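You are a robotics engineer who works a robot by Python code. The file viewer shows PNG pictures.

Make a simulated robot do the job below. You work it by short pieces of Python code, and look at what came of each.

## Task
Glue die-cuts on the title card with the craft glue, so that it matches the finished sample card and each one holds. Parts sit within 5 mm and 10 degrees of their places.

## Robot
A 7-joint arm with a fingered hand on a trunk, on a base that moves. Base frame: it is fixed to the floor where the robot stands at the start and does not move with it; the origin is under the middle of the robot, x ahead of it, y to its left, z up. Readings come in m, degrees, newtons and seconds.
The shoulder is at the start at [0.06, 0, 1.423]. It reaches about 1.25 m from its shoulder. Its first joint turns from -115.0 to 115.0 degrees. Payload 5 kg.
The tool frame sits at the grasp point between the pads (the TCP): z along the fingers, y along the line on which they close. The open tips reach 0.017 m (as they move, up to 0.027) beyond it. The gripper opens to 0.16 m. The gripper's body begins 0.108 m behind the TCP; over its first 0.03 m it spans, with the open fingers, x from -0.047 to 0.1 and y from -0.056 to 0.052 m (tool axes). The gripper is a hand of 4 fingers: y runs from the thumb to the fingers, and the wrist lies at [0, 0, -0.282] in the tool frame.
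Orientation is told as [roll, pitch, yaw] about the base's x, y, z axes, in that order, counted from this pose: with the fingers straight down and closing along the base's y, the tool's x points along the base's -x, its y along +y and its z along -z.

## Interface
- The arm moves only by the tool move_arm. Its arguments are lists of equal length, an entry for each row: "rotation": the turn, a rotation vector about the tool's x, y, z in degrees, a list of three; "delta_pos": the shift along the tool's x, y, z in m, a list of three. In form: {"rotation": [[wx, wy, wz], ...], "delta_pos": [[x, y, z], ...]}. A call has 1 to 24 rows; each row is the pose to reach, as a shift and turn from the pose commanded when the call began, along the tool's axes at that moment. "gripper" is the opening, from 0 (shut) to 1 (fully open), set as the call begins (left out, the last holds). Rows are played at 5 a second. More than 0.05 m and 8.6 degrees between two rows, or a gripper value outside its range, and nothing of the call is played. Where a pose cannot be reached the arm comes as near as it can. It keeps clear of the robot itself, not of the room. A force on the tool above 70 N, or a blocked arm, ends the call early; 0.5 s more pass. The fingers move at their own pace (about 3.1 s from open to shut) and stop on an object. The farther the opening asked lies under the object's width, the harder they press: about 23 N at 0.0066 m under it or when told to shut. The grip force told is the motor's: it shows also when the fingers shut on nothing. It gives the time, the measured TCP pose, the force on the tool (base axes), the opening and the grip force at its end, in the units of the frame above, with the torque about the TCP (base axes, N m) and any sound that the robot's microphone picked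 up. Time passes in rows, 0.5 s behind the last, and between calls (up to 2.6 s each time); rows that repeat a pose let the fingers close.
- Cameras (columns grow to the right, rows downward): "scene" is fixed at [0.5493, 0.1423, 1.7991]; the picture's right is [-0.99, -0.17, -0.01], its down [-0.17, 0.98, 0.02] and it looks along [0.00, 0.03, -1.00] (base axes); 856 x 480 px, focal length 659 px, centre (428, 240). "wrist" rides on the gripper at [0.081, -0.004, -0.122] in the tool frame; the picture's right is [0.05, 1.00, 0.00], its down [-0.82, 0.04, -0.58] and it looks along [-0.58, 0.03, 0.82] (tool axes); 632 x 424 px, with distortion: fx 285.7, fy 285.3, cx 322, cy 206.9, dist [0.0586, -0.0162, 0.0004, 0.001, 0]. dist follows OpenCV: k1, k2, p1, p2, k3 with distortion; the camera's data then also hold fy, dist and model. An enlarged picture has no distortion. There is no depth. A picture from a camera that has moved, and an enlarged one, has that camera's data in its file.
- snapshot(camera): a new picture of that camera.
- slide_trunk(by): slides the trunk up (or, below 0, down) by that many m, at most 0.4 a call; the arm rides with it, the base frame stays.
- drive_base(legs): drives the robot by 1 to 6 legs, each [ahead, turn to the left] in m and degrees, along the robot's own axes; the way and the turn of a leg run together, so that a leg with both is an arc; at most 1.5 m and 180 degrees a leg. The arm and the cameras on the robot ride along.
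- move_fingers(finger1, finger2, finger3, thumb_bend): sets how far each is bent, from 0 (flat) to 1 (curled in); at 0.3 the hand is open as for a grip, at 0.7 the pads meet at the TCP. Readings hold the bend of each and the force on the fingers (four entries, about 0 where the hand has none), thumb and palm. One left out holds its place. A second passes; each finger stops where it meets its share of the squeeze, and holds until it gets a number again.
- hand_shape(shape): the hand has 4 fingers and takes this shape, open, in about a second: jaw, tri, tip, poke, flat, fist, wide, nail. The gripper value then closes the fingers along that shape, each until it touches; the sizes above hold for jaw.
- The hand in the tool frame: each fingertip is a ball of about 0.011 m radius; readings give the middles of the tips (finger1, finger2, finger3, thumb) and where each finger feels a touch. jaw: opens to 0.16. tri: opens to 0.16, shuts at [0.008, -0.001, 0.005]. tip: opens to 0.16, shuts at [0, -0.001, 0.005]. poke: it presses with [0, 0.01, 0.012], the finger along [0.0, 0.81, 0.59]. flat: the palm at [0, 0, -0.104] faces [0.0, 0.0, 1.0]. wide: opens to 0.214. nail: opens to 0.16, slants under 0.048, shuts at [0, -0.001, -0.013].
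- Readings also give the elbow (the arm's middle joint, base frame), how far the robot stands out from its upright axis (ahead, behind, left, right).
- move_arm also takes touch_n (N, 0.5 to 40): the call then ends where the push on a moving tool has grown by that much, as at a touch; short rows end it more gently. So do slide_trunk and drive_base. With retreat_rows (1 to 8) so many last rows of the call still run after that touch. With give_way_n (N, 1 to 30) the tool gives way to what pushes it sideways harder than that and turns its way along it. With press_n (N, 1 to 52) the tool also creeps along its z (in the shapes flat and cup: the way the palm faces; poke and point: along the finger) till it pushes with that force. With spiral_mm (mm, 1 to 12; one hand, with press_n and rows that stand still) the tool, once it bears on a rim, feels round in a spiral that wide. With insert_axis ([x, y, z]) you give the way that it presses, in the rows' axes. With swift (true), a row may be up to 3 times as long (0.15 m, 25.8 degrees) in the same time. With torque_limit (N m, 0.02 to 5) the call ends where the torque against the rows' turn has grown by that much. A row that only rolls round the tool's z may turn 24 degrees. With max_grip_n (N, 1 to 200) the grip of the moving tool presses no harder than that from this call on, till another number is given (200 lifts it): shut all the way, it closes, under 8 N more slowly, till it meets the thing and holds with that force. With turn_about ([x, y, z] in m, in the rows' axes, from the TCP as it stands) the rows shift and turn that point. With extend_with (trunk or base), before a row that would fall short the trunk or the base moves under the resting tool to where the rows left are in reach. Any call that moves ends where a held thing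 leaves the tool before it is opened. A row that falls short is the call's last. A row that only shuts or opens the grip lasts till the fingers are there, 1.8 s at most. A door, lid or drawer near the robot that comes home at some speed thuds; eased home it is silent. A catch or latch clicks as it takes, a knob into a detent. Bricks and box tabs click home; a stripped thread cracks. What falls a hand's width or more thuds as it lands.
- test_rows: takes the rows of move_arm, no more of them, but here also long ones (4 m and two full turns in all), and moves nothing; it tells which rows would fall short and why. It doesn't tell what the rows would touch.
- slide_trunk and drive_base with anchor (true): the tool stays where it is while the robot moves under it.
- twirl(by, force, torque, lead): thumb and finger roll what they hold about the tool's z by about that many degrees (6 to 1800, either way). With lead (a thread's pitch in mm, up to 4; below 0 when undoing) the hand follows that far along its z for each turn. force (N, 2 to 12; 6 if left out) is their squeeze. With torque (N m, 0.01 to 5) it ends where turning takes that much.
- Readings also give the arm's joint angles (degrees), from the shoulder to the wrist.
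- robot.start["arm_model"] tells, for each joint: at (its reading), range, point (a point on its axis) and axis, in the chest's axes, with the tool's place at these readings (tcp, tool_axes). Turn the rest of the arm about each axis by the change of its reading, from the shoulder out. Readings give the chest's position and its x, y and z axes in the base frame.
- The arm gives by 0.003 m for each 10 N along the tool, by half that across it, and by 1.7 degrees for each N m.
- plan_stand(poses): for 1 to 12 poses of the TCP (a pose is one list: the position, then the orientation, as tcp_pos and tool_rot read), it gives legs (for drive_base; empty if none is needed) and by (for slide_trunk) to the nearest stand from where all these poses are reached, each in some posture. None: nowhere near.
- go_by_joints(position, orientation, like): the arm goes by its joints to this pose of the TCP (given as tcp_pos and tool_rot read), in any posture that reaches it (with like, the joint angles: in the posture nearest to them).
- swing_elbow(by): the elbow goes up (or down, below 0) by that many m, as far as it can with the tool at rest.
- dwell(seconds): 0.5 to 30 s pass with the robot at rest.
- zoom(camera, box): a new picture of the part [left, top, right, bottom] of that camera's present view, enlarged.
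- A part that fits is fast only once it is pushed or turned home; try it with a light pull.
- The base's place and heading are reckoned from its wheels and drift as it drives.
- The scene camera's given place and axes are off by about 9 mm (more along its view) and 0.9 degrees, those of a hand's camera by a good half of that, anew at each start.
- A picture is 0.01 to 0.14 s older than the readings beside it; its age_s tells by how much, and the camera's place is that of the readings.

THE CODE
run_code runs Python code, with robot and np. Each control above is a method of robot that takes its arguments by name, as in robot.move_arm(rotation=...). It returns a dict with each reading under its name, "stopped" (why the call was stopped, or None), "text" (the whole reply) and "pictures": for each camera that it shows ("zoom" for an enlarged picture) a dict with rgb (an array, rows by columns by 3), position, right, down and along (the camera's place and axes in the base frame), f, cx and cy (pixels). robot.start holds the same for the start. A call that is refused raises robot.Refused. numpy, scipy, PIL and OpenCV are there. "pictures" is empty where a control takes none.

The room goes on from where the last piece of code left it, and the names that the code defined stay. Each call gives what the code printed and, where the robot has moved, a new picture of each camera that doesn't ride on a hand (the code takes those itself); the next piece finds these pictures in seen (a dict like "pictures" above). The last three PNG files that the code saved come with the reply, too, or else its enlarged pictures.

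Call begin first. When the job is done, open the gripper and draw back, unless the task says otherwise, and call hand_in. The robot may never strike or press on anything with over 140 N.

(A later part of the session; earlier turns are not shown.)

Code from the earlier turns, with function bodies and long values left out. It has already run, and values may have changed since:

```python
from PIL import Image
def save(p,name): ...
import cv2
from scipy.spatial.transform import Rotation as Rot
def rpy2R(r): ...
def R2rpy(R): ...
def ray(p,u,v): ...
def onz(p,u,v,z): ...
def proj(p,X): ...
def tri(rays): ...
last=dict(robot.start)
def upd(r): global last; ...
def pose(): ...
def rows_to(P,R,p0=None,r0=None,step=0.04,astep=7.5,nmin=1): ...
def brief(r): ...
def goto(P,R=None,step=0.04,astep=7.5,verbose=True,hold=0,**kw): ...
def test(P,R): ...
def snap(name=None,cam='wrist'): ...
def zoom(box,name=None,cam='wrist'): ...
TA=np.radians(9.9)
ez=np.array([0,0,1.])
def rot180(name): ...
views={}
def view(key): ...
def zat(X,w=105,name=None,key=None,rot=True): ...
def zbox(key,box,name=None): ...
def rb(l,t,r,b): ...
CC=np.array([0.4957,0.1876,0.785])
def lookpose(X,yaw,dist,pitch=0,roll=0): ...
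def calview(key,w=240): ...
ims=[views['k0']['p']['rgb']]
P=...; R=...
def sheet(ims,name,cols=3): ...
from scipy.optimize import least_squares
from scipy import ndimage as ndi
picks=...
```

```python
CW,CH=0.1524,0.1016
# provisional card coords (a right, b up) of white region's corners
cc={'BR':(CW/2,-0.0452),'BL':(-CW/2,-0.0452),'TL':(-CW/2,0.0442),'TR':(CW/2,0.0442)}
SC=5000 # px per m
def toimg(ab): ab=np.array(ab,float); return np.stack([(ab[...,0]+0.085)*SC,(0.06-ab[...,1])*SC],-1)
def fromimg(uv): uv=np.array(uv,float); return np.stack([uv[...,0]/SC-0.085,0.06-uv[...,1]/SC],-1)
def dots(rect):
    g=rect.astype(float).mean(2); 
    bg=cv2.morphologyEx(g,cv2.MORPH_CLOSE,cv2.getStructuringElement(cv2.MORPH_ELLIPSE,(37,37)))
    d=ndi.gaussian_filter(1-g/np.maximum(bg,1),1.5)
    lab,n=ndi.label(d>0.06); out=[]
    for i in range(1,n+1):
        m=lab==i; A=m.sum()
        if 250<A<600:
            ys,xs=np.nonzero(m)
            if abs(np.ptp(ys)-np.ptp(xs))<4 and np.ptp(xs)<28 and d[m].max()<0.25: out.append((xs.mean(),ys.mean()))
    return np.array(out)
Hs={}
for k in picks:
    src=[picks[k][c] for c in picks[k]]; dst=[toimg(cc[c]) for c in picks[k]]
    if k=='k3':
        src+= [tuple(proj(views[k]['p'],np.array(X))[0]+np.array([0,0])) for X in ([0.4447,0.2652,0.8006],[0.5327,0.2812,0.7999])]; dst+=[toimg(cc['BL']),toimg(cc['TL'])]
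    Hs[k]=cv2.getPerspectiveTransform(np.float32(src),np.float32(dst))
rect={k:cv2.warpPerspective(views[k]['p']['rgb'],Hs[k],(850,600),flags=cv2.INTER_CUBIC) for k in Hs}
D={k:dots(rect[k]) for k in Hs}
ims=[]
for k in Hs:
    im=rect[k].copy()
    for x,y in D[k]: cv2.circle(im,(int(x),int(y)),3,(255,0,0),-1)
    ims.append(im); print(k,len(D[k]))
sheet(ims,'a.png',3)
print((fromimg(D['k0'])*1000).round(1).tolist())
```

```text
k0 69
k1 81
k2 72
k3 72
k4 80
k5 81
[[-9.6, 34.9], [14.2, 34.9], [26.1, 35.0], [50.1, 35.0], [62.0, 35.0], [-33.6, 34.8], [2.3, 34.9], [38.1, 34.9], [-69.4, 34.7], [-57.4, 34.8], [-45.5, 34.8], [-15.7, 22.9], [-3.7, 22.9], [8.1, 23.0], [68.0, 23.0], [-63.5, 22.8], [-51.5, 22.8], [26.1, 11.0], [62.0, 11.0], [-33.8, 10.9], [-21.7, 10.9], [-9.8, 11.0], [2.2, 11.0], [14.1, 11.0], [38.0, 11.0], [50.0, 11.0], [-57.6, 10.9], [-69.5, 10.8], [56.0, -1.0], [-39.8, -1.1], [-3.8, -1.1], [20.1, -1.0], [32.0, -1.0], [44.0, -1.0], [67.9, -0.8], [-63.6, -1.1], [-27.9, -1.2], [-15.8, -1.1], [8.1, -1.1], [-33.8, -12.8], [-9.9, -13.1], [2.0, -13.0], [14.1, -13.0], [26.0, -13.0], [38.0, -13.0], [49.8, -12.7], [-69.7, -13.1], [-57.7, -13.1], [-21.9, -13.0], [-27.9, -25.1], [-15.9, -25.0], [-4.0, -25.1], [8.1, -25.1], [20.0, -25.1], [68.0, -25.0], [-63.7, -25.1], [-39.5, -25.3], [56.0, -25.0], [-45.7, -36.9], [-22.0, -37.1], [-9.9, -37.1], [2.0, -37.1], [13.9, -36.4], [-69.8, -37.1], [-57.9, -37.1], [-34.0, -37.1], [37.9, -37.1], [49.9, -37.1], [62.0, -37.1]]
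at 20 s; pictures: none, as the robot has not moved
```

```python
def gridmatch(ab,tol=0.0012):
    j=np.round((ab[1]+0.001)/0.012); b=-0.001+0.012*j
    off=0.0081 if j%2==0 else 0.0021
    i=np.round((ab[0]-off)/0.01196); a=off+0.01196*i
    return np.array([a,b])
obs={}
for k in Hs:
    uv=cv2.perspectiveTransform(D[k][None].astype(np.float64),np.linalg.inv(Hs[k]))[0]
    ab=np.array([gridmatch(x) for x in fromimg(D[k])])
    H,m=cv2.findHomography(ab*1000,uv,cv2.RANSAC,0.8); m=m[:,0]>0
    obs[k]=(ab[m],uv[m]); print(k,m.sum(),len(m))
def corr(p,x):
    # mount correction in camera axes: x[:3] shift, x[3:6] rotvec
    C=np.stack([p['right'],p['down'],p['along']],1); U,_,Vt=np.linalg.svd(C); C=U@Vt
    C2=C@Rot.from_rotvec(x[3:6]).as_matrix(); q=dict(p)
    q['position']=p['position']+C@x[:3]; q['right'],q['down'],q['along']=C2.T
    return q
def cardpts(c,ab,h=0):
    ab=np.atleast_2d(ab); t=c[3]; eb=np.array([np.cos(t),np.sin(t),0]); ea=np.array([np.sin(t),-np.cos(t),0])
    return np.array(c[:3])+ab[:,:1]*ea+ab[:,1:2]*eb+np.array([0,0,h])
keys=list(obs)
def res(x,sp=0.0005,sr=0.001):
    out=[]
    for i,k in enumerate(keys):
        d=x[12+6*i:18+6*i]
        p=corr(corr(views[k]['p'],d),x[:6])
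        out.append((proj(p,cardpts(x[6:10],obs[k][0]*x[10:12]))-obs[k][1]).ravel()/0.5)
        out.append(d[:3]/sp); out.append(d[3:]/sr)
    out.append(x[:3]/0.005); out.append(x[3:6]/0.01)
    return np.concatenate(out)
x0=np.r_[np.zeros(6),0.503,0.198,0.799,TA,1,1,np.zeros(6*len(keys))]
sol=least_squares(res,x0,x_scale=0.001); x=sol.x
print('mount',x[:3].round(4),np.degrees(x[3:6]).round(2),'card',x[6:9].round(4),np.degrees(x[9]).round(2),'scale',x[10:12])
for i,k in enumerate(keys): d=x[12+6*i:18+6*i]; print(k,(d[:3]*1000).round(2),np.degrees(d[3:]).round(3))
print(np.sqrt(np.mean(sol.fun**2)))
cov=np.linalg.inv(sol.jac.T@sol.jac); print(np.sqrt(np.diag(cov))[:12].round(4))
```

```text
k0 67 69
k1 81 81
k2 71 72
k3 66 72
k4 80 80
k5 81 81
mount [-0.0015  0.0042 -0.0043] [-0.18  0.07  0.07] card [0.5037 0.1976 0.8092] 9.99 scale [0.9942963  0.99126576]
k0 [-0.48  0.2  -0.4 ] [-0.022 -0.026 -0.017]
k1 [ 0.15 -0.38  0.06] [0.031 0.022 0.011]
k2 [ 0.07 -0.31  0.01] [-0.006 -0.027  0.045]
k3 [-0.09  0.37 -0.2 ] [-0.032  0.008 -0.048]
k4 [0.36 0.56 0.86] [-0.013  0.018 -0.012]
k5 [-0.03 -0.4  -0.38] [0.04  0.006 0.022]
0.24667096230137556
[0.0008 0.0007 0.0039 0.001  0.0024 0.0048 0.0003 0.0003 0.0017 0.0053
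 0.0107 0.0107]
at 20 s; pictures: none, as the robot has not moved
```

```python
def res2(y):
    return res(np.r_[y[:10],1.0,0.997,y[10:]])
sol2=least_squares(res2,np.r_[x[:10],x[12:]],x_scale=0.001); y=sol2.x
print('mount',y[:3].round(4),np.degrees(y[3:6]).round(2),'card',y[6:9].round(4),np.degrees(y[9]).round(2))
MX=y[:6].copy(); CARD=y[6:10].copy()
def cp(p): return corr(p,MX)
goto([0.66,0.0,0.95],[0,0,100],hold=2)
save(view('y1'),'a.png'); rot180('a.png')
zat([0.668,0.102,0.82],80,'b.png','yh3')
```

```text
mount [-0.0015  0.0043 -0.0062] [-0.18  0.07  0.07] card [0.5038 0.1977 0.8094] 9.98
t 21.6 pos [0.6607, 0.0008, 0.9473] rot [-0.3, 0.0, 100.3] F [0.0, -0.3, -0.6] open 0.1599 gf 0.2 stopped None
at 22 s; pictures: scene, a.png, b.png
```

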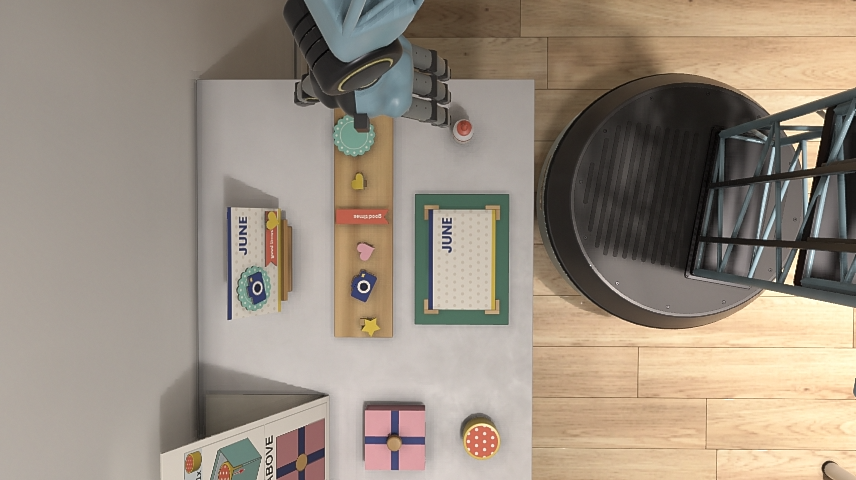

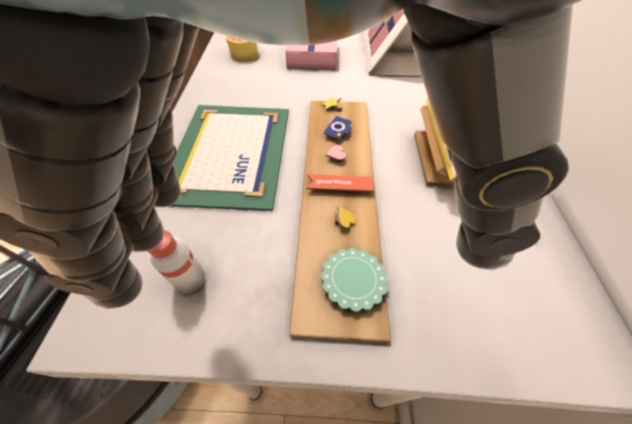

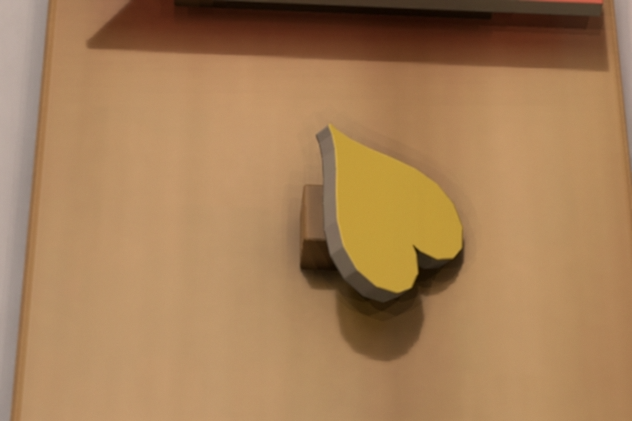

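```python
view('y1'); zat([0.69,0.035,0.82],110,None,'do3')
def un(pt): return (631-pt[0],420-pt[1])
p=views['s3']['p']; print(p['rgb'].shape)
pk=dict(TL=un((39,57)),TR=un((599,77)),BR=un((556,385)),BL=un((64,364)))
H=cv2.getPerspectiveTransform(np.float32([pk[c] for c in pk]),np.float32([toimg(cc[c]) for c in pk]))
rc=cv2.warpPerspective(p['rgb'],H,(850,600),flags=cv2.INTER_CUBIC)
Ds=dots(rc); uv=cv2.perspectiveTransform(Ds[None].astype(float),np.linalg.inv(H))[0]
ab=np.array([gridmatch(t) for t in fromimg(Ds)]); print(len(ab),np.abs(ab-fromimg(Ds)).max())
ab=np.vstack([ab]+[cc[c] for c in pk]); uv=np.vstack([uv]+[pk[c] for c in pk])
K=np.array([[p['f'],0,p['cx']],[0,p['f'],p['cy']],[0,0,1]])
obj=np.c_[ab*[1,0.997],np.zeros(len(ab))]
ok,rv,tv,inl=cv2.solvePnPRansac(obj,uv,K,None,reprojectionError=1.5); 
pr=cv2.projectPoints(obj,rv,tv,K,None)[0][:,0]; print(np.abs(pr-uv).max(1).round(1))
Rs=cv2.Rodrigues(rv)[0]; pc=cp(p); C=np.stack([pc['right'],pc['down'],pc['along']],1)
SR=C@Rs; SO=pc['position']+C@tv[:,0]; print(SO,SR.round(3),'cam in card',-Rs.T@tv[:,0])
def ortho(p,O,A,B,w,h,sc=5000):
    us,vs=np.meshgrid(np.arange(int(w*sc)),np.arange(int(h*sc)))
    X=np.array(O)+(us.reshape(-1,1)/sc-w/2)*np.array(A)+(h/2-vs.reshape(-1,1)/sc)*np.array(B)
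    m=proj(p,X).astype(np.float32).reshape(us.shape+(2,))
    return cv2.remap(p['rgb'],m[...,0],m[...,1],cv2.INTER_CUBIC)
ims=[ortho(pc,SO+SR[:,2]*h,SR[:,0],SR[:,1],0.17,0.12) for h in (0.003,0.006)]
sheet(ims,'a.png',2)
```

```text
(421, 632, 3)
35 0.0009197029702970316
[41.3 41.3 40.4 40.2 40.  39.9 39.7 39.5 39.2 39.1 24.3 24.  23.4 10.8
 10.7 10.7 10.4 10.5 10.4  0.   0.1  0.1  0.   0.1  0.   8.5  7.3  8.7
 18.  30.1 26.2 22.  18.  16.6 16.1 55.1 52.6 28.8 43.4]
[0.79219121 0.24721561 0.88425754] [[ 0.163  0.981 -0.11 ]
 [-0.987  0.163 -0.009]
 [ 0.009  0.11   0.994]] cam in card [ 0.01834191 -0.19571678  0.22555864]
at 22 s; pictures: a.png
```

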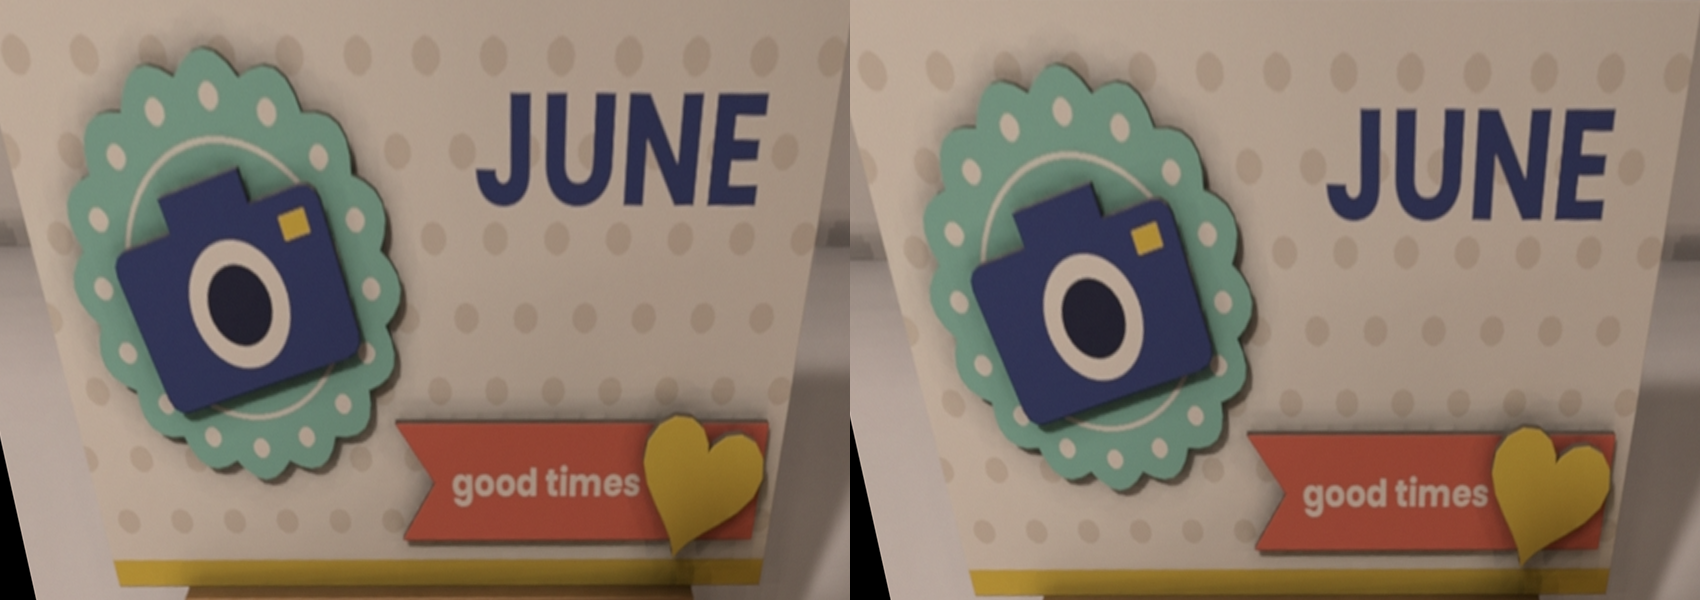

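```python
ok,rv,tv=cv2.solvePnP(obj,uv,K,None,flags=cv2.SOLVEPNP_IPPE); rv,tv=cv2.solvePnPRefineLM(obj,uv,K,None,rv,tv)
pr=cv2.projectPoints(obj,rv,tv,K,None)[0][:,0]; print(np.abs(pr-uv).max(1).round(1))
Rs=cv2.Rodrigues(rv)[0]
SR=C@Rs; SO=pc['position']+C@tv[:,0]; print(SO,SR.round(3),'cam in card',-Rs.T@tv[:,0])
def grid(im,w,h,sc=5000,step=0.01,col=(0,0,0)):
    im=im.copy()
    for i in range(-20,21):
        u=int(round((w/2+i*step)*sc)); v=int(round((h/2-i*step)*sc))
        if 0<=u<im.shape[1]: cv2.line(im,(u,0),(u,8),(255,255,255),1); cv2.putText(im,str(int(round(i*step*1000))),(u-10,20),0,0.35,(255,255,255),1)
        if 0<=v<im.shape[0]: cv2.line(im,(0,v),(8,v),(255,255,255),1); cv2.putText(im,str(int(round(i*step*1000))),(10,v+4),0,0.35,(255,255,255),1)
    return im
SA=[ortho(pc,SO+SR[:,2]*h,SR[:,0],SR[:,1],0.17,0.12,sc=8000) for h in (0.003,0.006)]
Image.fromarray(grid(SA[0],.17,.12,8000)).save('a.png');Image.fromarray(grid(SA[1],.17,.12,8000)).save('b.png')
```

```text
[0.9 0.9 0.2 0.1 0.  0.1 0.1 0.1 0.2 0.5 0.2 0.1 0.4 0.1 0.1 0.1 0.1 0.2
 0.1 0.  0.1 0.1 0.1 0.1 0.1 0.7 0.5 0.7 0.5 0.7 0.5 0.5 0.3 0.3 0.2 2.2
 0.5 1.3 2.2]
[0.79132327 0.24705379 0.88538748] [[ 0.172  0.493 -0.853]
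 [-0.985  0.086 -0.149]
 [-0.     0.866  0.501]] cam in card [0.01435992 0.06511161 0.29022123]
at 22 s; pictures: a.png, b.png
```

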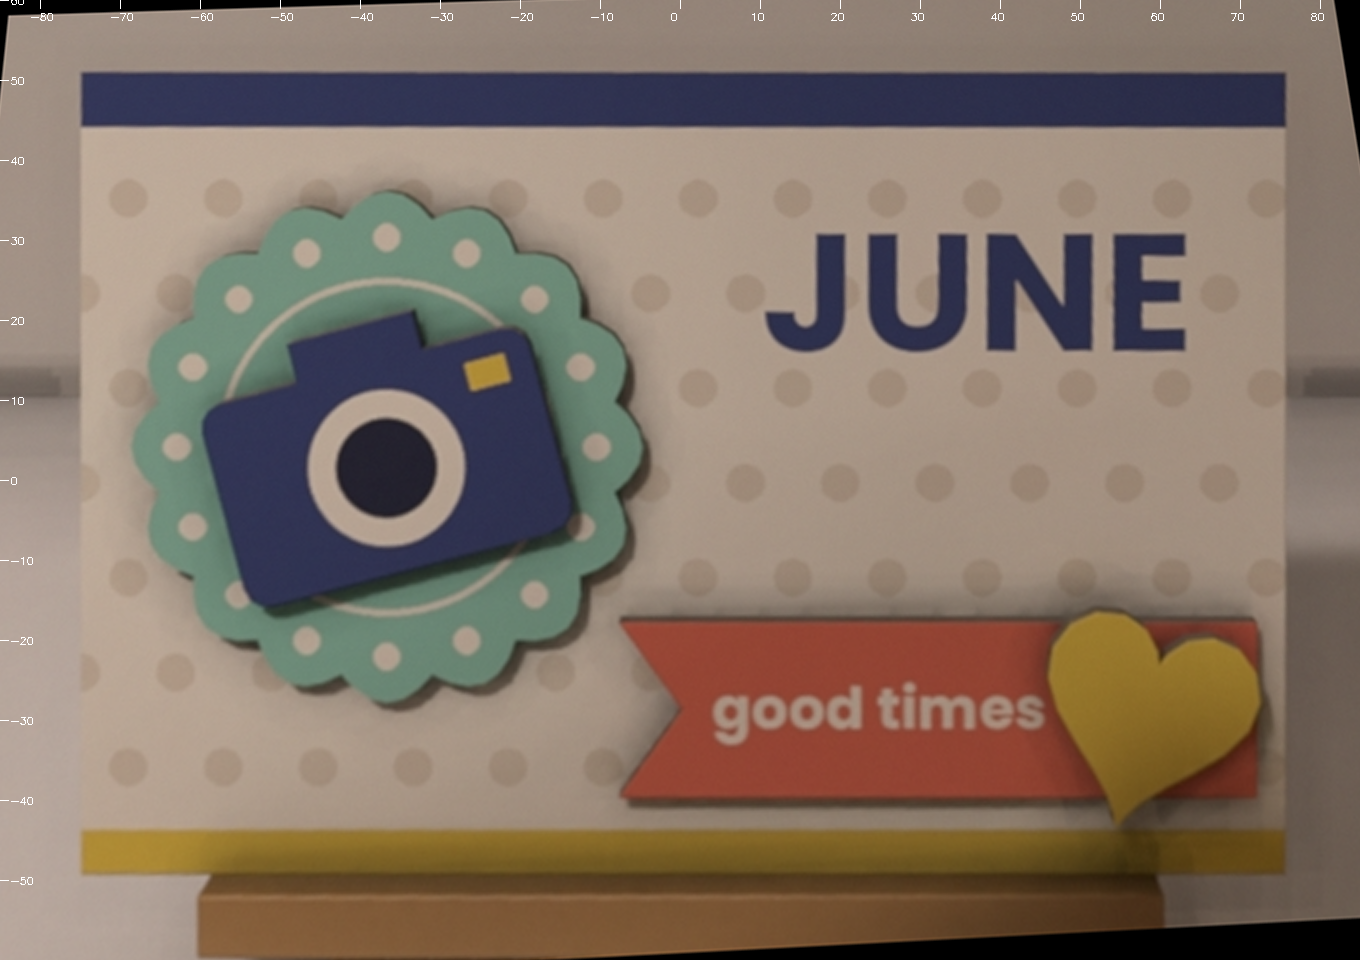

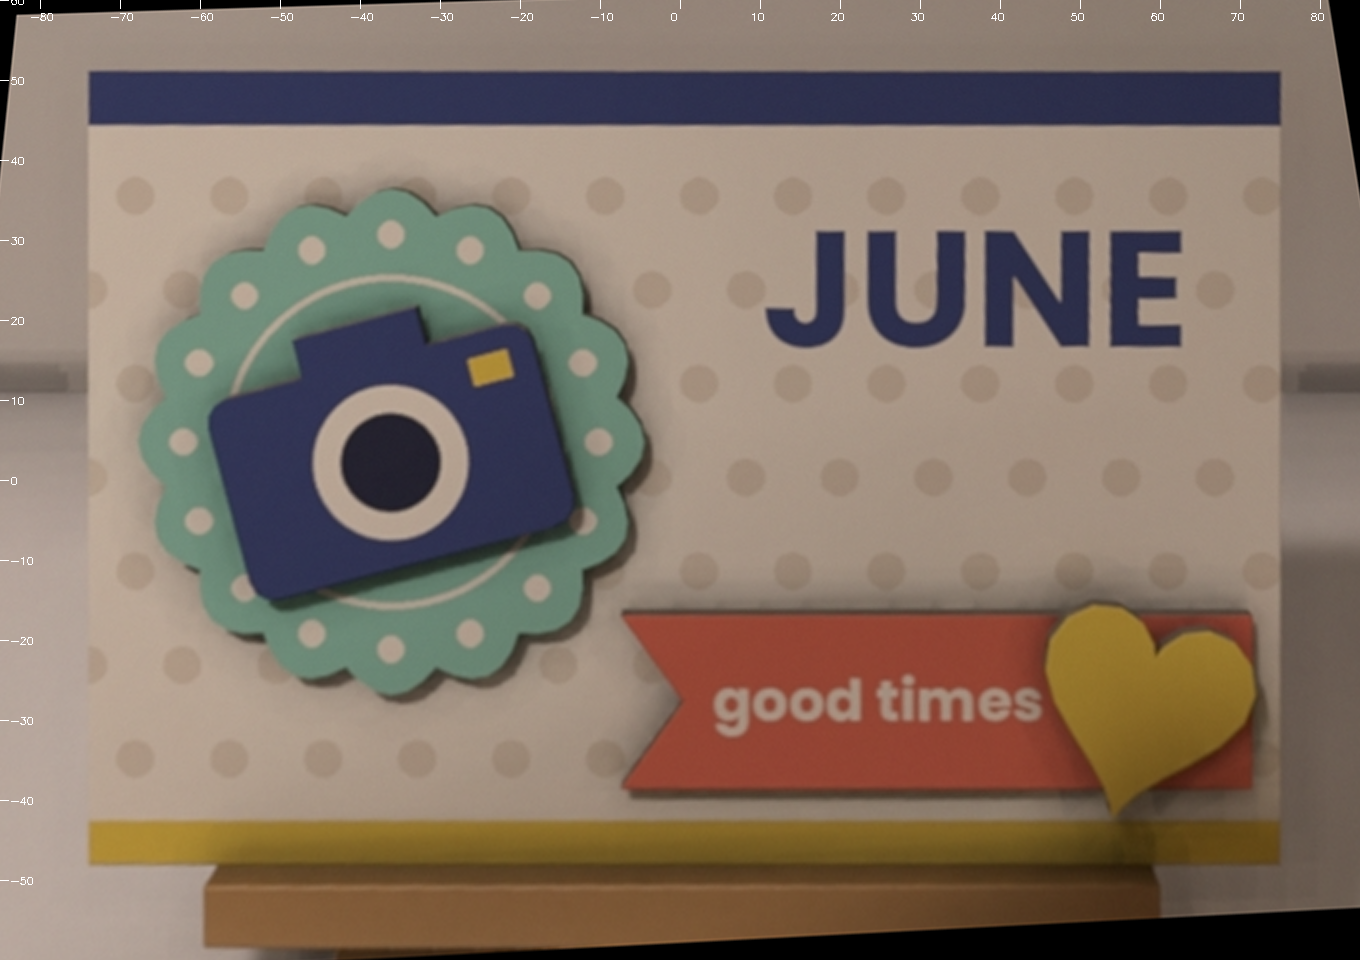

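```python
TGT=dict(doily=(-0.0367,0.0042,0),banner=(0.0323,-0.0286,0),lens=(-0.0361,0.00225,15.1),htip=(0.05425,-0.0421),hnotch=(0.0596,-0.0221))
TA=CARD[3]; eb=np.array([np.cos(TA),np.sin(TA),0]); ea=np.array([np.sin(TA),-np.cos(TA),0])
def W(a,b,z): return np.array([CARD[0],CARD[1],0])+a*ea+b*eb+z*ez
def AB(X): d=np.array(X)-CARD[:3]; return np.array([d@ea,d@eb,X[2]])
def top(p,a,b,z,w,h,sc=5000): return ortho(p,W(a,b,z),ea,eb,w,h,sc)
ims=[grid(top(cp(views[k]['p']),0.045,0.155,0.825,0.34,0.11,4000),.34,.11,4000) for k in ['v3','y1','v2']]
sheet(ims,'a.png',1)
```

```text
at 22 s; pictures: a.png
```

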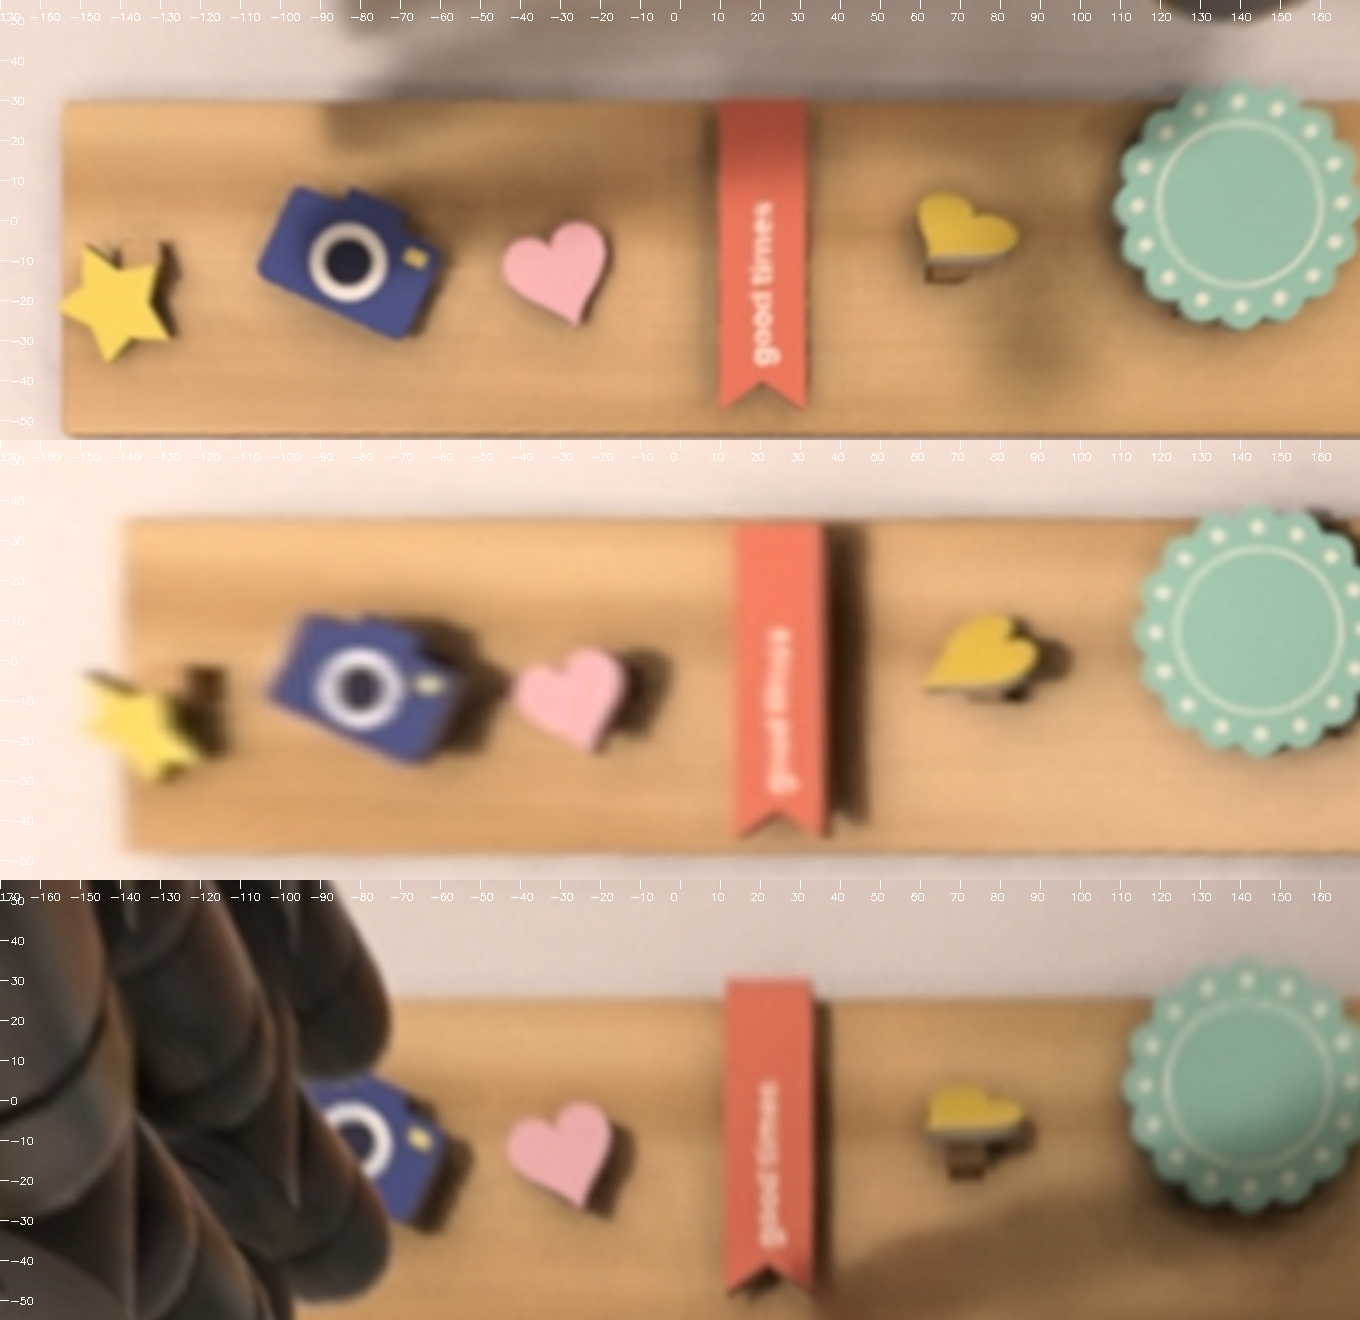

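```python
goto([0.66,0.03,0.98],[0,0,100],verbose=False)
goto(W(0,0,0.98),[0,0,10],hold=1)
r=upd(robot.hand_shape(shape='nail')); print(r['fingertips'],r['opening'],r['bend'])
def grip(op,n=4,**kw):
    return upd(robot.move_arm(rotation=[[0,0,0]]*n,delta_pos=[[0,0,0]]*n,gripper=float(np.clip(op/0.16,0,1)),**kw))
ims=[]
for op in [0.08,0.064,0.048,0.036,0.024,0.0]:
    r=grip(op,6); print(op,r['opening'],r['fingertips'],r['bend'],r['finger_force'])
    ims.append(zoom([190,110,450,284])['rgb'][::-1,::-1])
sheet(ims,'a.png',3); snap('b.png')
```

```text
t 25.4 pos [0.5027, 0.1978, 0.9807] rot [-0.2, -0.1, 10.3] F [0.7, 0.0, 0.4] open 0.1599 gf 0.0 stopped None
[[0.0302, 0.1207, -0.0123], [0.0004, 0.0897, 0.0066], [-0.0299, 0.1202, -0.0127], [-0.0003, -0.0929, 0.0036]] 0.1599 [0.03, 0.3, 0.03, 0.25]
0.08 0.0794 [[0.0295, 0.1249, -0.0151], [0.0002, 0.0502, 0.0054], [-0.0293, 0.1252, -0.0157], [0.0, -0.0525, 0.0038]] [0.02, 0.5, 0.02, 0.5] 0.1
0.064 0.0629 [[0.0304, 0.1242, -0.015], [0.0005, 0.042, -0.0002], [-0.0295, 0.1242, -0.0144], [-0.0001, -0.0447, -0.0016]] [0.02, 0.55, 0.02, 0.45] 0.0
0.048 0.0481 [[0.031, 0.1254, -0.0152], [-0.0005, 0.0337, -0.0123], [-0.03, 0.1248, -0.0148], [0.0007, -0.0369, -0.0144]] [0.01, 0.62, 0.01, 0.45] 0.1
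0.036 0.0355 [[0.0305, 0.1246, -0.0145], [0.0006, 0.0277, -0.012], [-0.0297, 0.1234, -0.015], [-0.0001, -0.0304, -0.0129]] [0.02, 0.66, 0.02, 0.51] 0.1
0.024 0.0225 [[0.0301, 0.1239, -0.0138], [0.0002, 0.0216, -0.0118], [-0.0301, 0.125, -0.0148], [0.0002, -0.0241, -0.0141]] [0.02, 0.7, 0.01, 0.55] 0.1
0.0 0.0001 [[0.0307, 0.1074, -0.0009], [-0.0001, 0.0055, -0.0121], [-0.0295, 0.1027, 0.0014], [-0.0002, -0.0107, -0.015]] [0.17, 0.76, 0.2, 0.86] 22.9
at 40 s; pictures: scene, a.png, b.png
```

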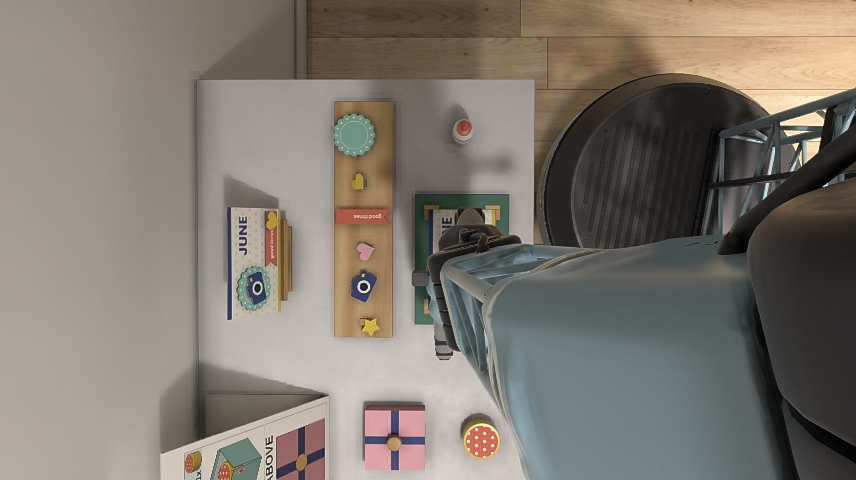

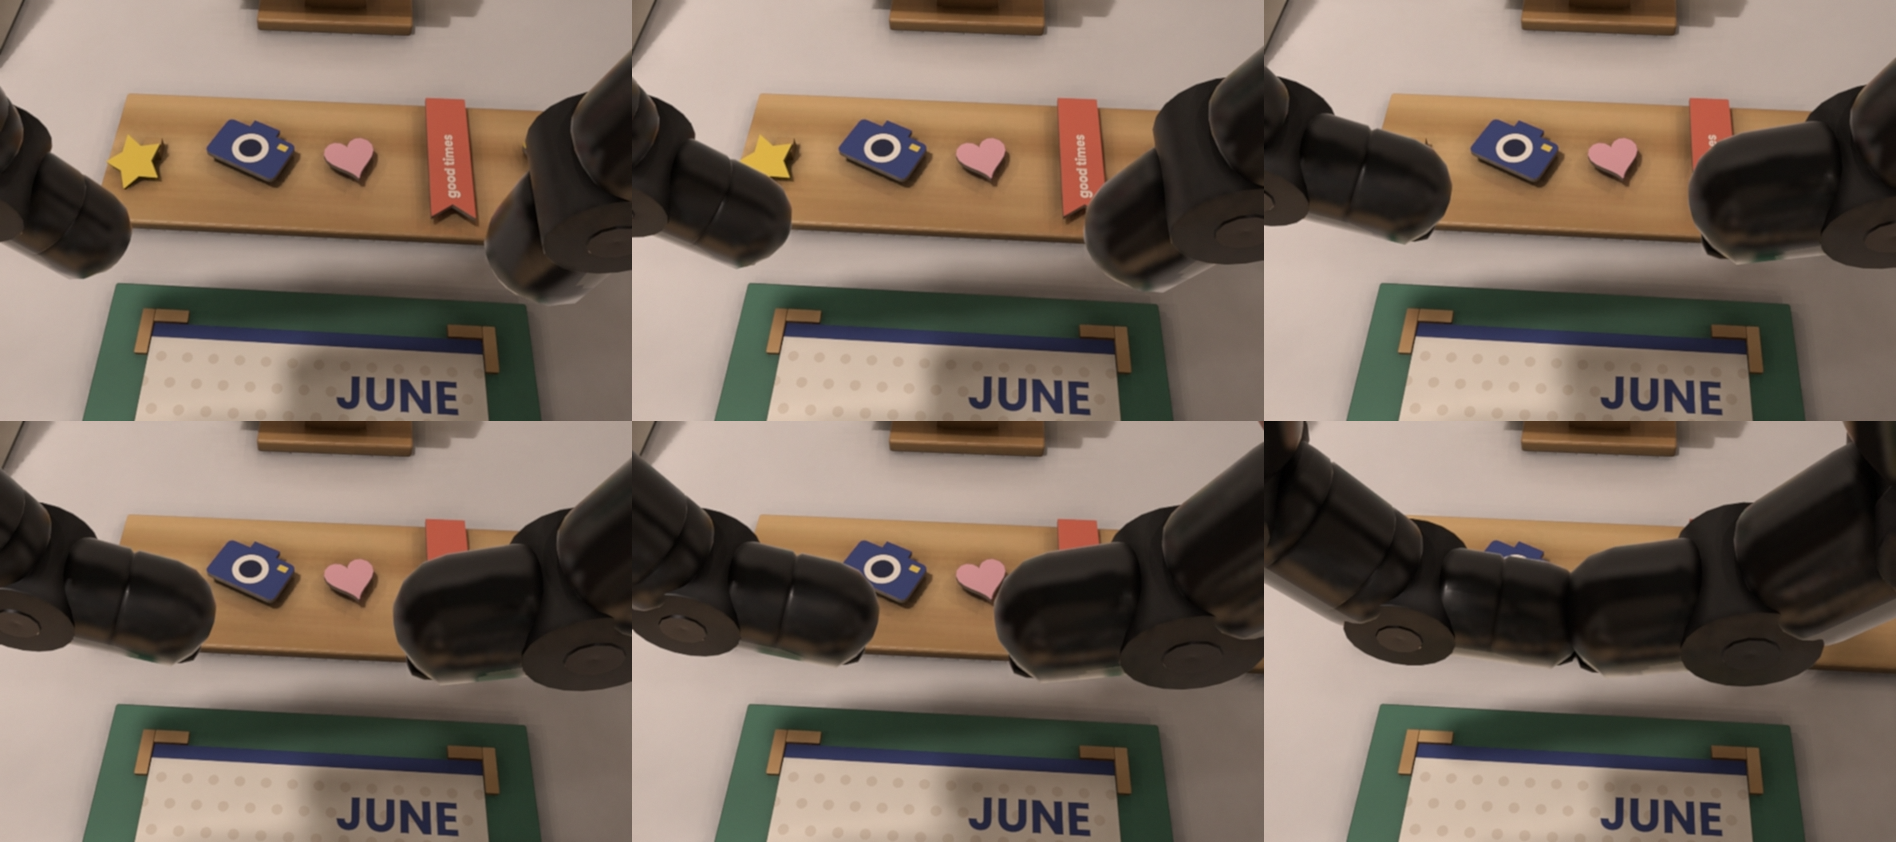

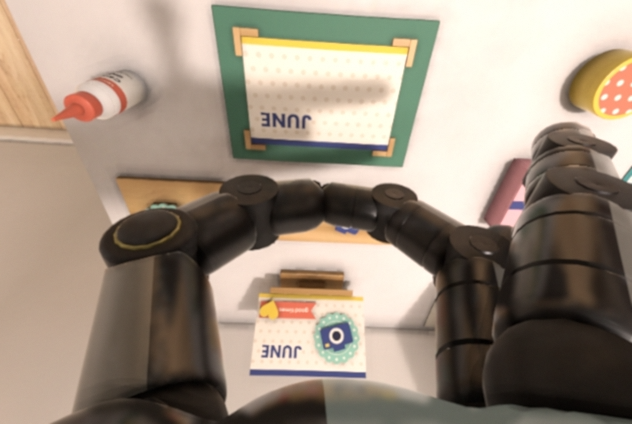

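```python
r=upd(robot.hand_shape(shape='tip'))
ims=[]
for op in [0.07,0.06,0.04,0.025]:
    r=grip(op,5); print(op,r['opening'],r['fingertips'],r['bend'],r['finger_force'])
goto(W(0,0,0.84),[0,0,10],step=0.03,hold=1)
r=goto(W(0,0,0.805),[0,0,10],step=0.002,touch_n=2.0); print(r['text'])
r=upd(robot.dwell(seconds=1)); print(r['text'])
TV=snap('a.png')
```

```text
0.07 0.07 [[0.0312, 0.1252, -0.0147], [0.0005, 0.0457, 0.0051], [-0.0307, 0.1249, -0.0151], [0.0009, -0.0476, 0.004]] [0.01, 0.53, 0.02, 0.52] 0.1
0.06 0.0599 [[0.0312, 0.1252, -0.0147], [-0.0013, 0.0393, 0.0056], [-0.0307, 0.1249, -0.0151], [0.0008, -0.0433, 0.0051]] [0.01, 0.55, 0.01, 0.55] 0.0
0.04 0.0391 [[0.0312, 0.1252, -0.0147], [-0.0001, 0.0301, 0.0064], [-0.03, 0.1238, -0.0148], [-0.0003, -0.0324, 0.004]] [0.01, 0.6, 0.02, 0.61] 0.1
0.025 0.0258 [[0.0312, 0.1252, -0.0147], [-0.0002, 0.0229, 0.0055], [-0.0301, 0.1247, -0.0151], [-0.0005, -0.0255, 0.004]] [0.01, 0.64, 0.01, 0.64] 0.0
t 50.9 pos [0.5036, 0.1974, 0.841] rot [-0.1, -0.1, 9.9] F [0.0, -0.7, 0.5] open 0.0258 gf 0.1 stopped None
t 53.4 pos [0.5053, 0.1976, 0.8258] rot [-0.1, -0.1, 9.9] F [0.7, 0.2, 1.9] open 0.0258 gf 0.0 stopped stopped in row 10: the force on the tool changed by as much as was asked; the commanded pose now lies on the row's line, as far along as the tool got
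t: 53.4
tcp_pos: [0.5053, 0.1976, 0.8258]
tool_rot: [-0.1, -0.1, 9.9]
wrist_force: [0.7, 0.2, 1.9]
torque: [-0.06, 0.0, 0.01]
opening: 0.0258
finger_force: 0.0
shape: tip
bend: [0.01, 0.64, 0.01, 0.64]
finger forces: [0.0, 0.0, 0.0, 0.1, 1.4, 0.1]
fingertips: [[0.0312, 0.1252, -0.0147], [-0.0002, 0.0229, 0.0055], [-0.0301, 0.1247, -0.0151], [-0.0005, -0.0255, 0.004]]
touch: [-, -, -, [0.0017, -0.0277, 0.0199]]
joint angles: [-24.2, 68.1, -0.3, 116.5, -1.4, -4.6, -74.3]
elbow: [0.4978, 0.1952, 1.5704]
joints allow a turn about the tool's z of: [360.0, -200.0]
trunk travel left (down, up): [-0.779, 0.211]
robot x, y, heading: [0.001, -0.0023, -0.0]
stands out: [0.598, 0.31, 0.35, 0.35]
chest position: [-0.0002, 0.0, 1.4226]
chest axes: [[1.0, 0.0, -0.0001], [0.0, 1.0, -0.0002], [0.0001, 0.0002, 1.0]]
stopped in row 10: the force on the tool changed by as much as was asked; the commanded pose now lies on the row's line, as far along as the tool got
t: 54.4
tcp_pos: [0.5053, 0.1978, 0.8262]
tool_rot: [-0.1, -0.1, 9.9]
wrist_force: [0.1, 0.2, 1.9]
mean force: [-0.14, 0.55, 1.51]
torque: [-0.03, -0.01, 0.03]
opening: 0.0253
finger_force: 0.1
shape: tip
bend: [0.01, 0.64, 0.01, 0.64]
finger forces: [0.1, 0.0, 0.0, 0.1, 2.0, 0.0]
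fingertips: [[0.0312, 0.1252, -0.0147], [-0.0002, 0.0229, 0.0055], [-0.0301, 0.1247, -0.0151], [-0.0005, -0.0255, 0.004]]
touch: [-, -, -, [0.0011, -0.0277, 0.019]]
joint angles: [-24.2, 68.0, -0.3, 116.5, -1.4, -4.6, -74.3]
elbow: [0.4978, 0.1952, 1.5704]
trunk travel left (down, up): [-0.779, 0.211]
robot x, y, heading: [0.001, -0.0023, -0.0]
stands out: [0.598, 0.31, 0.35, 0.35]
chest position: [-0.0002, 0.0001, 1.4226]
chest axes: [[1.0, 0.0, 0.0], [0.0, 1.0, -0.0002], [0.0, 0.0002, 1.0]]
at 54 s; pictures: scene, a.png
```

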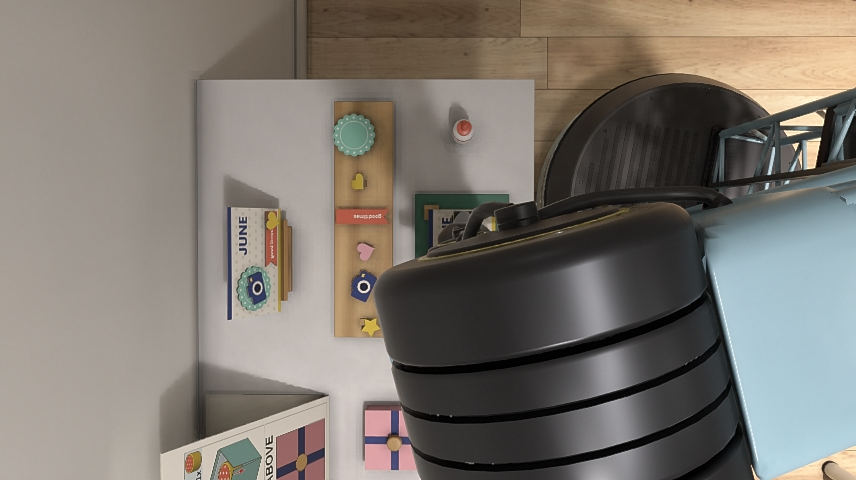

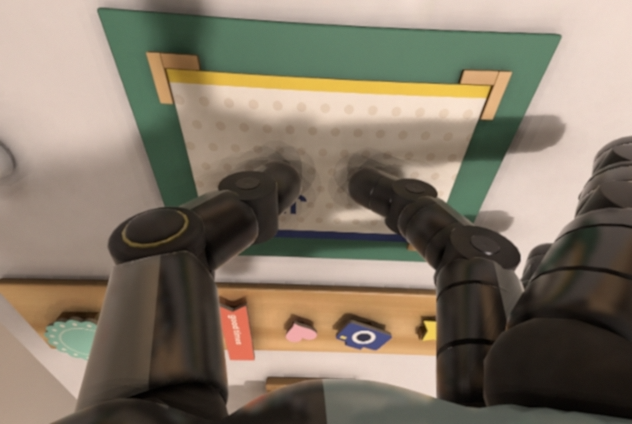

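```python
zbox('k6',[150,50,510,291],'b.png')
goto(W(0,0,0.87),[0,0,10],hold=2)
zbox('k7',[150,30,510,271])
def addobs(k,c,tol=0.003):
    p=cp(views[k]['p'])
    O=cardpts(c,[[0,0]])[0]
    rc=ortho(p,O,ea,eb,0.17,0.12,5000); Dd=dots(rc); ab0=fromimg(Dd)
    ab=np.array([gridmatch(t) for t in ab0]); off=np.median(ab0-ab,0)
    ab=np.array([gridmatch(t-off) for t in ab0])
    uv=proj(p,cardpts(c,ab0)); H,m=cv2.findHomography(ab*1000,uv,cv2.RANSAC,0.8); m=m[:,0]>0
    print(k,len(ab),m.sum(),off); obs[k]=(ab[m],uv[m]); return rc
sheet([addobs('k6',CARD),addobs('k7',CARD)],'a.png',2)
keys=list(obs)
def res3(x): return np.r_[res(x),(x[8]-0.8065)/0.0005,(x[10]-x[11]-0.003)/0.002]
sol=least_squares(res3,np.r_[y[:10],1,1,np.zeros(6*len(keys))],x_scale=0.001); x=sol.x
print('mount',x[:3].round(4),np.degrees(x[3:6]).round(2),'card',x[6:9].round(4),np.degrees(x[9]).round(2),'scale',x[10:12])
for i,k in enumerate(keys): d=x[12+6*i:18+6*i]; print(k,(d[:3]*1000).round(2),np.degrees(d[3:]).round(3))
cov=np.linalg.inv(sol.jac.T@sol.jac); print(np.sqrt(np.diag(cov))[:12].round(4))
```

```text
t 55.3 pos [0.5046, 0.1952, 0.8672] rot [0.4, 0.3, 10.0] F [-0.1, 0.3, -0.3] open 0.0272 gf 0.1 stopped None
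k6 35 33 [ 0.00080729 -0.00098588]
k7 46 44 [-0.00091272 -0.00177588]
mount [-0.0017  0.0037 -0.0051] [-0.14  0.1  -0.05] card [0.5039 0.1977 0.8066] 10.1 scale [1.00429164 1.00130461]
k0 [-0.49  0.42  0.1 ] [-0.036 -0.03  -0.012]
k1 [ 0.1  -1.03 -0.35] [0.055 0.029 0.029]
k2 [ 0.06 -0.64  0.11] [ 0.009 -0.023  0.047]
k3 [-0.07  0.21  0.06] [-0.024  0.009 -0.045]
k4 [0.32 0.22 0.91] [-0.002  0.018  0.001]
k5 [-0.08 -0.58 -0.15] [0.048 0.005 0.027]
k6 [ 0.86  0.48 -0.69] [ 0.001  0.017 -0.011]
k7 [-0.72  0.96 -0.05] [-0.054 -0.025 -0.036]
[0.0005 0.0004 0.0009 0.0009 0.0017 0.0031 0.0003 0.0003 0.0005 0.0034
 0.0031 0.0031]
at 55 s; pictures: scene, b.png, a.png
```

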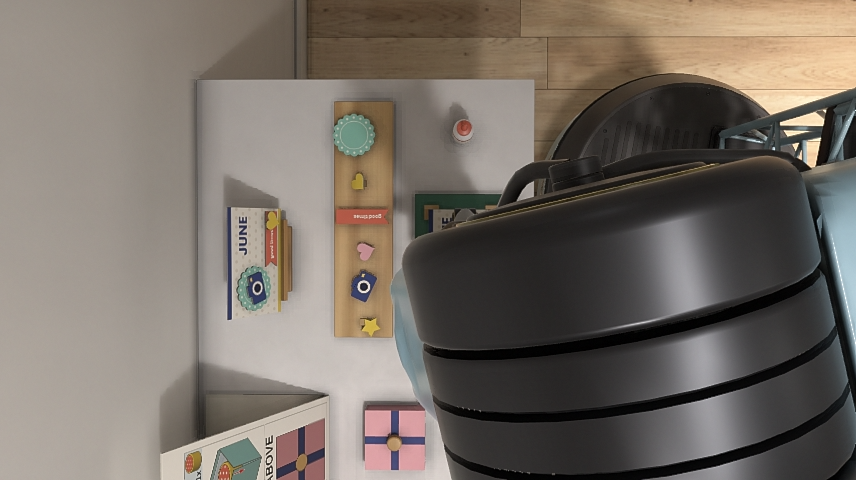

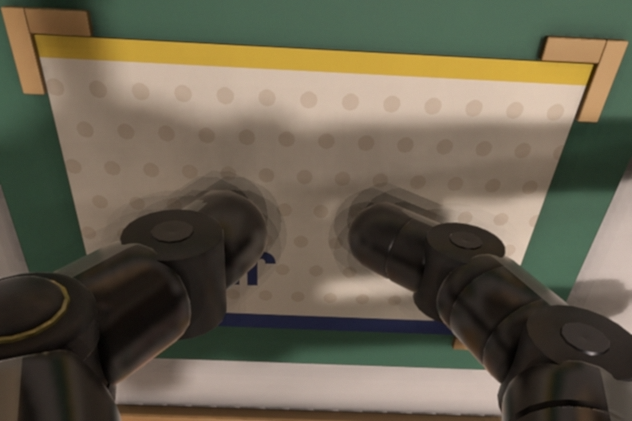

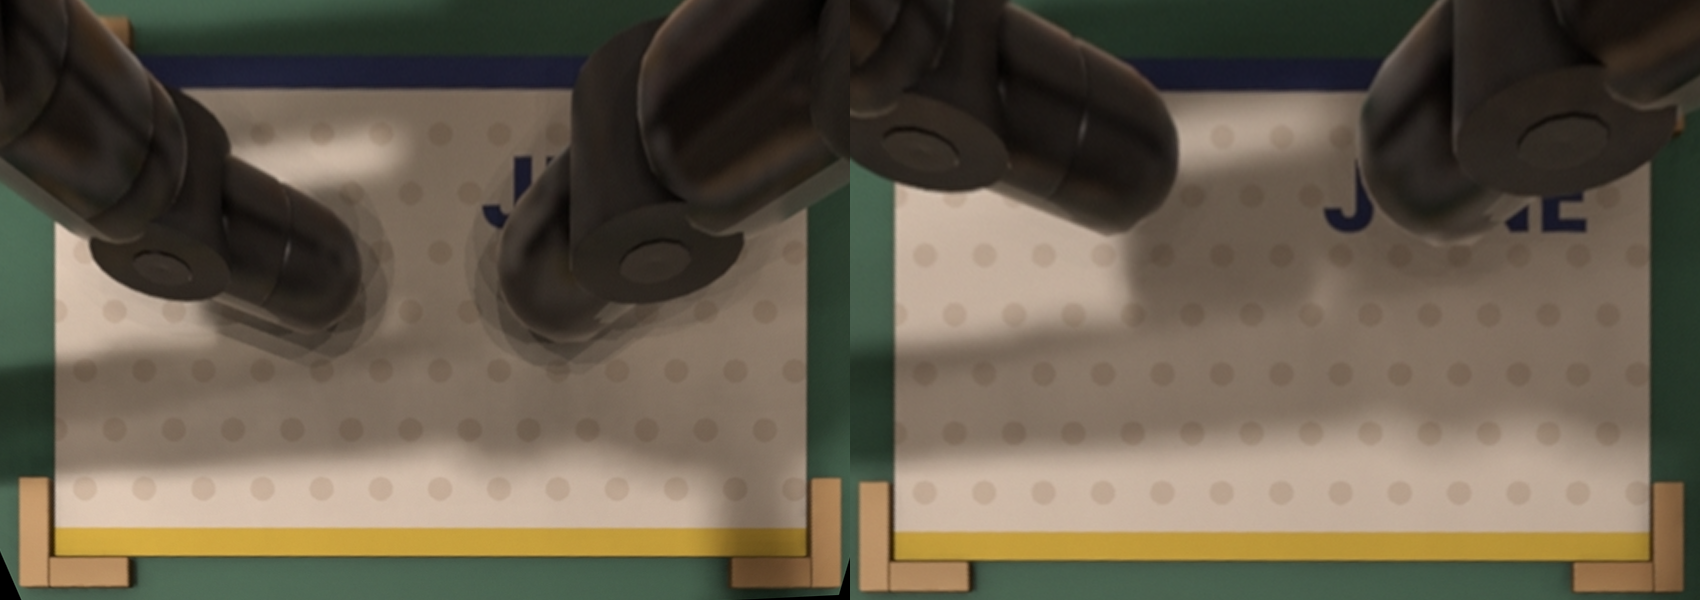

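```python
MX=x[:6].copy(); CARD=x[6:10].copy(); TA=CARD[3]; eb=np.array([np.cos(TA),np.sin(TA),0]); ea=np.array([np.sin(TA),-np.cos(TA),0]); YA=np.degrees(TA); ZC=0.8066
grip(0.08,3)
def zc(X,w=160,key=None,name=None):
    p=cp(snap()); u,v=proj(p,X)[0]; h=w*424/632
    u=np.clip(u,w/2,632-w/2); v=np.clip(v,h/2,424-h/2)
    z=zoom([u-w/2,v-h/2,u+w/2,v+h/2],name)
    if name: rot180(name)
    if key: P,R=pose(); views[key]=dict(p=z,P=P,R=R)
    return cp(z)
PA=dict(cam=(-0.038,0.146),ban=(0.067,0.148),yh=(0.118,0.152),do=(0.186,0.160))
goto(W(0,0.05,0.89),[0,0,YA],verbose=False)
ims=[]
for k,(a,b) in PA.items():
    goto(W(a,b-0.015,0.885),[0,0,YA],hold=2)
    z=zc(W(a,b,0.82),130 if k in('cam','yh') else 200,k+'A'); ims.append(z['rgb'][::-1,::-1])
sheet(ims,'a.png',2)
```

```text
t 59.2 pos [0.6258, 0.2595, 0.8844] rot [-0.3, 0.0, 10.0] F [0.1, 0.3, -0.1] open 0.0783 gf 0.0 stopped None
t 60.6 pos [0.6489, 0.1527, 0.8847] rot [0.0, 0.2, 10.0] F [-1.4, 0.6, 0.0] open 0.0791 gf 0.0 stopped None
t 61.5 pos [0.6593, 0.1059, 0.8848] rot [0.0, 0.2, 10.0] F [0.2, 0.4, -0.6] open 0.0791 gf 0.1 stopped None
t 62.5 pos [0.6783, 0.0416, 0.8844] rot [0.2, -0.4, 10.7] F [-0.5, 0.1, 0.2] open 0.0791 gf 0.1 stopped None
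at 62 s; pictures: scene, a.png
```

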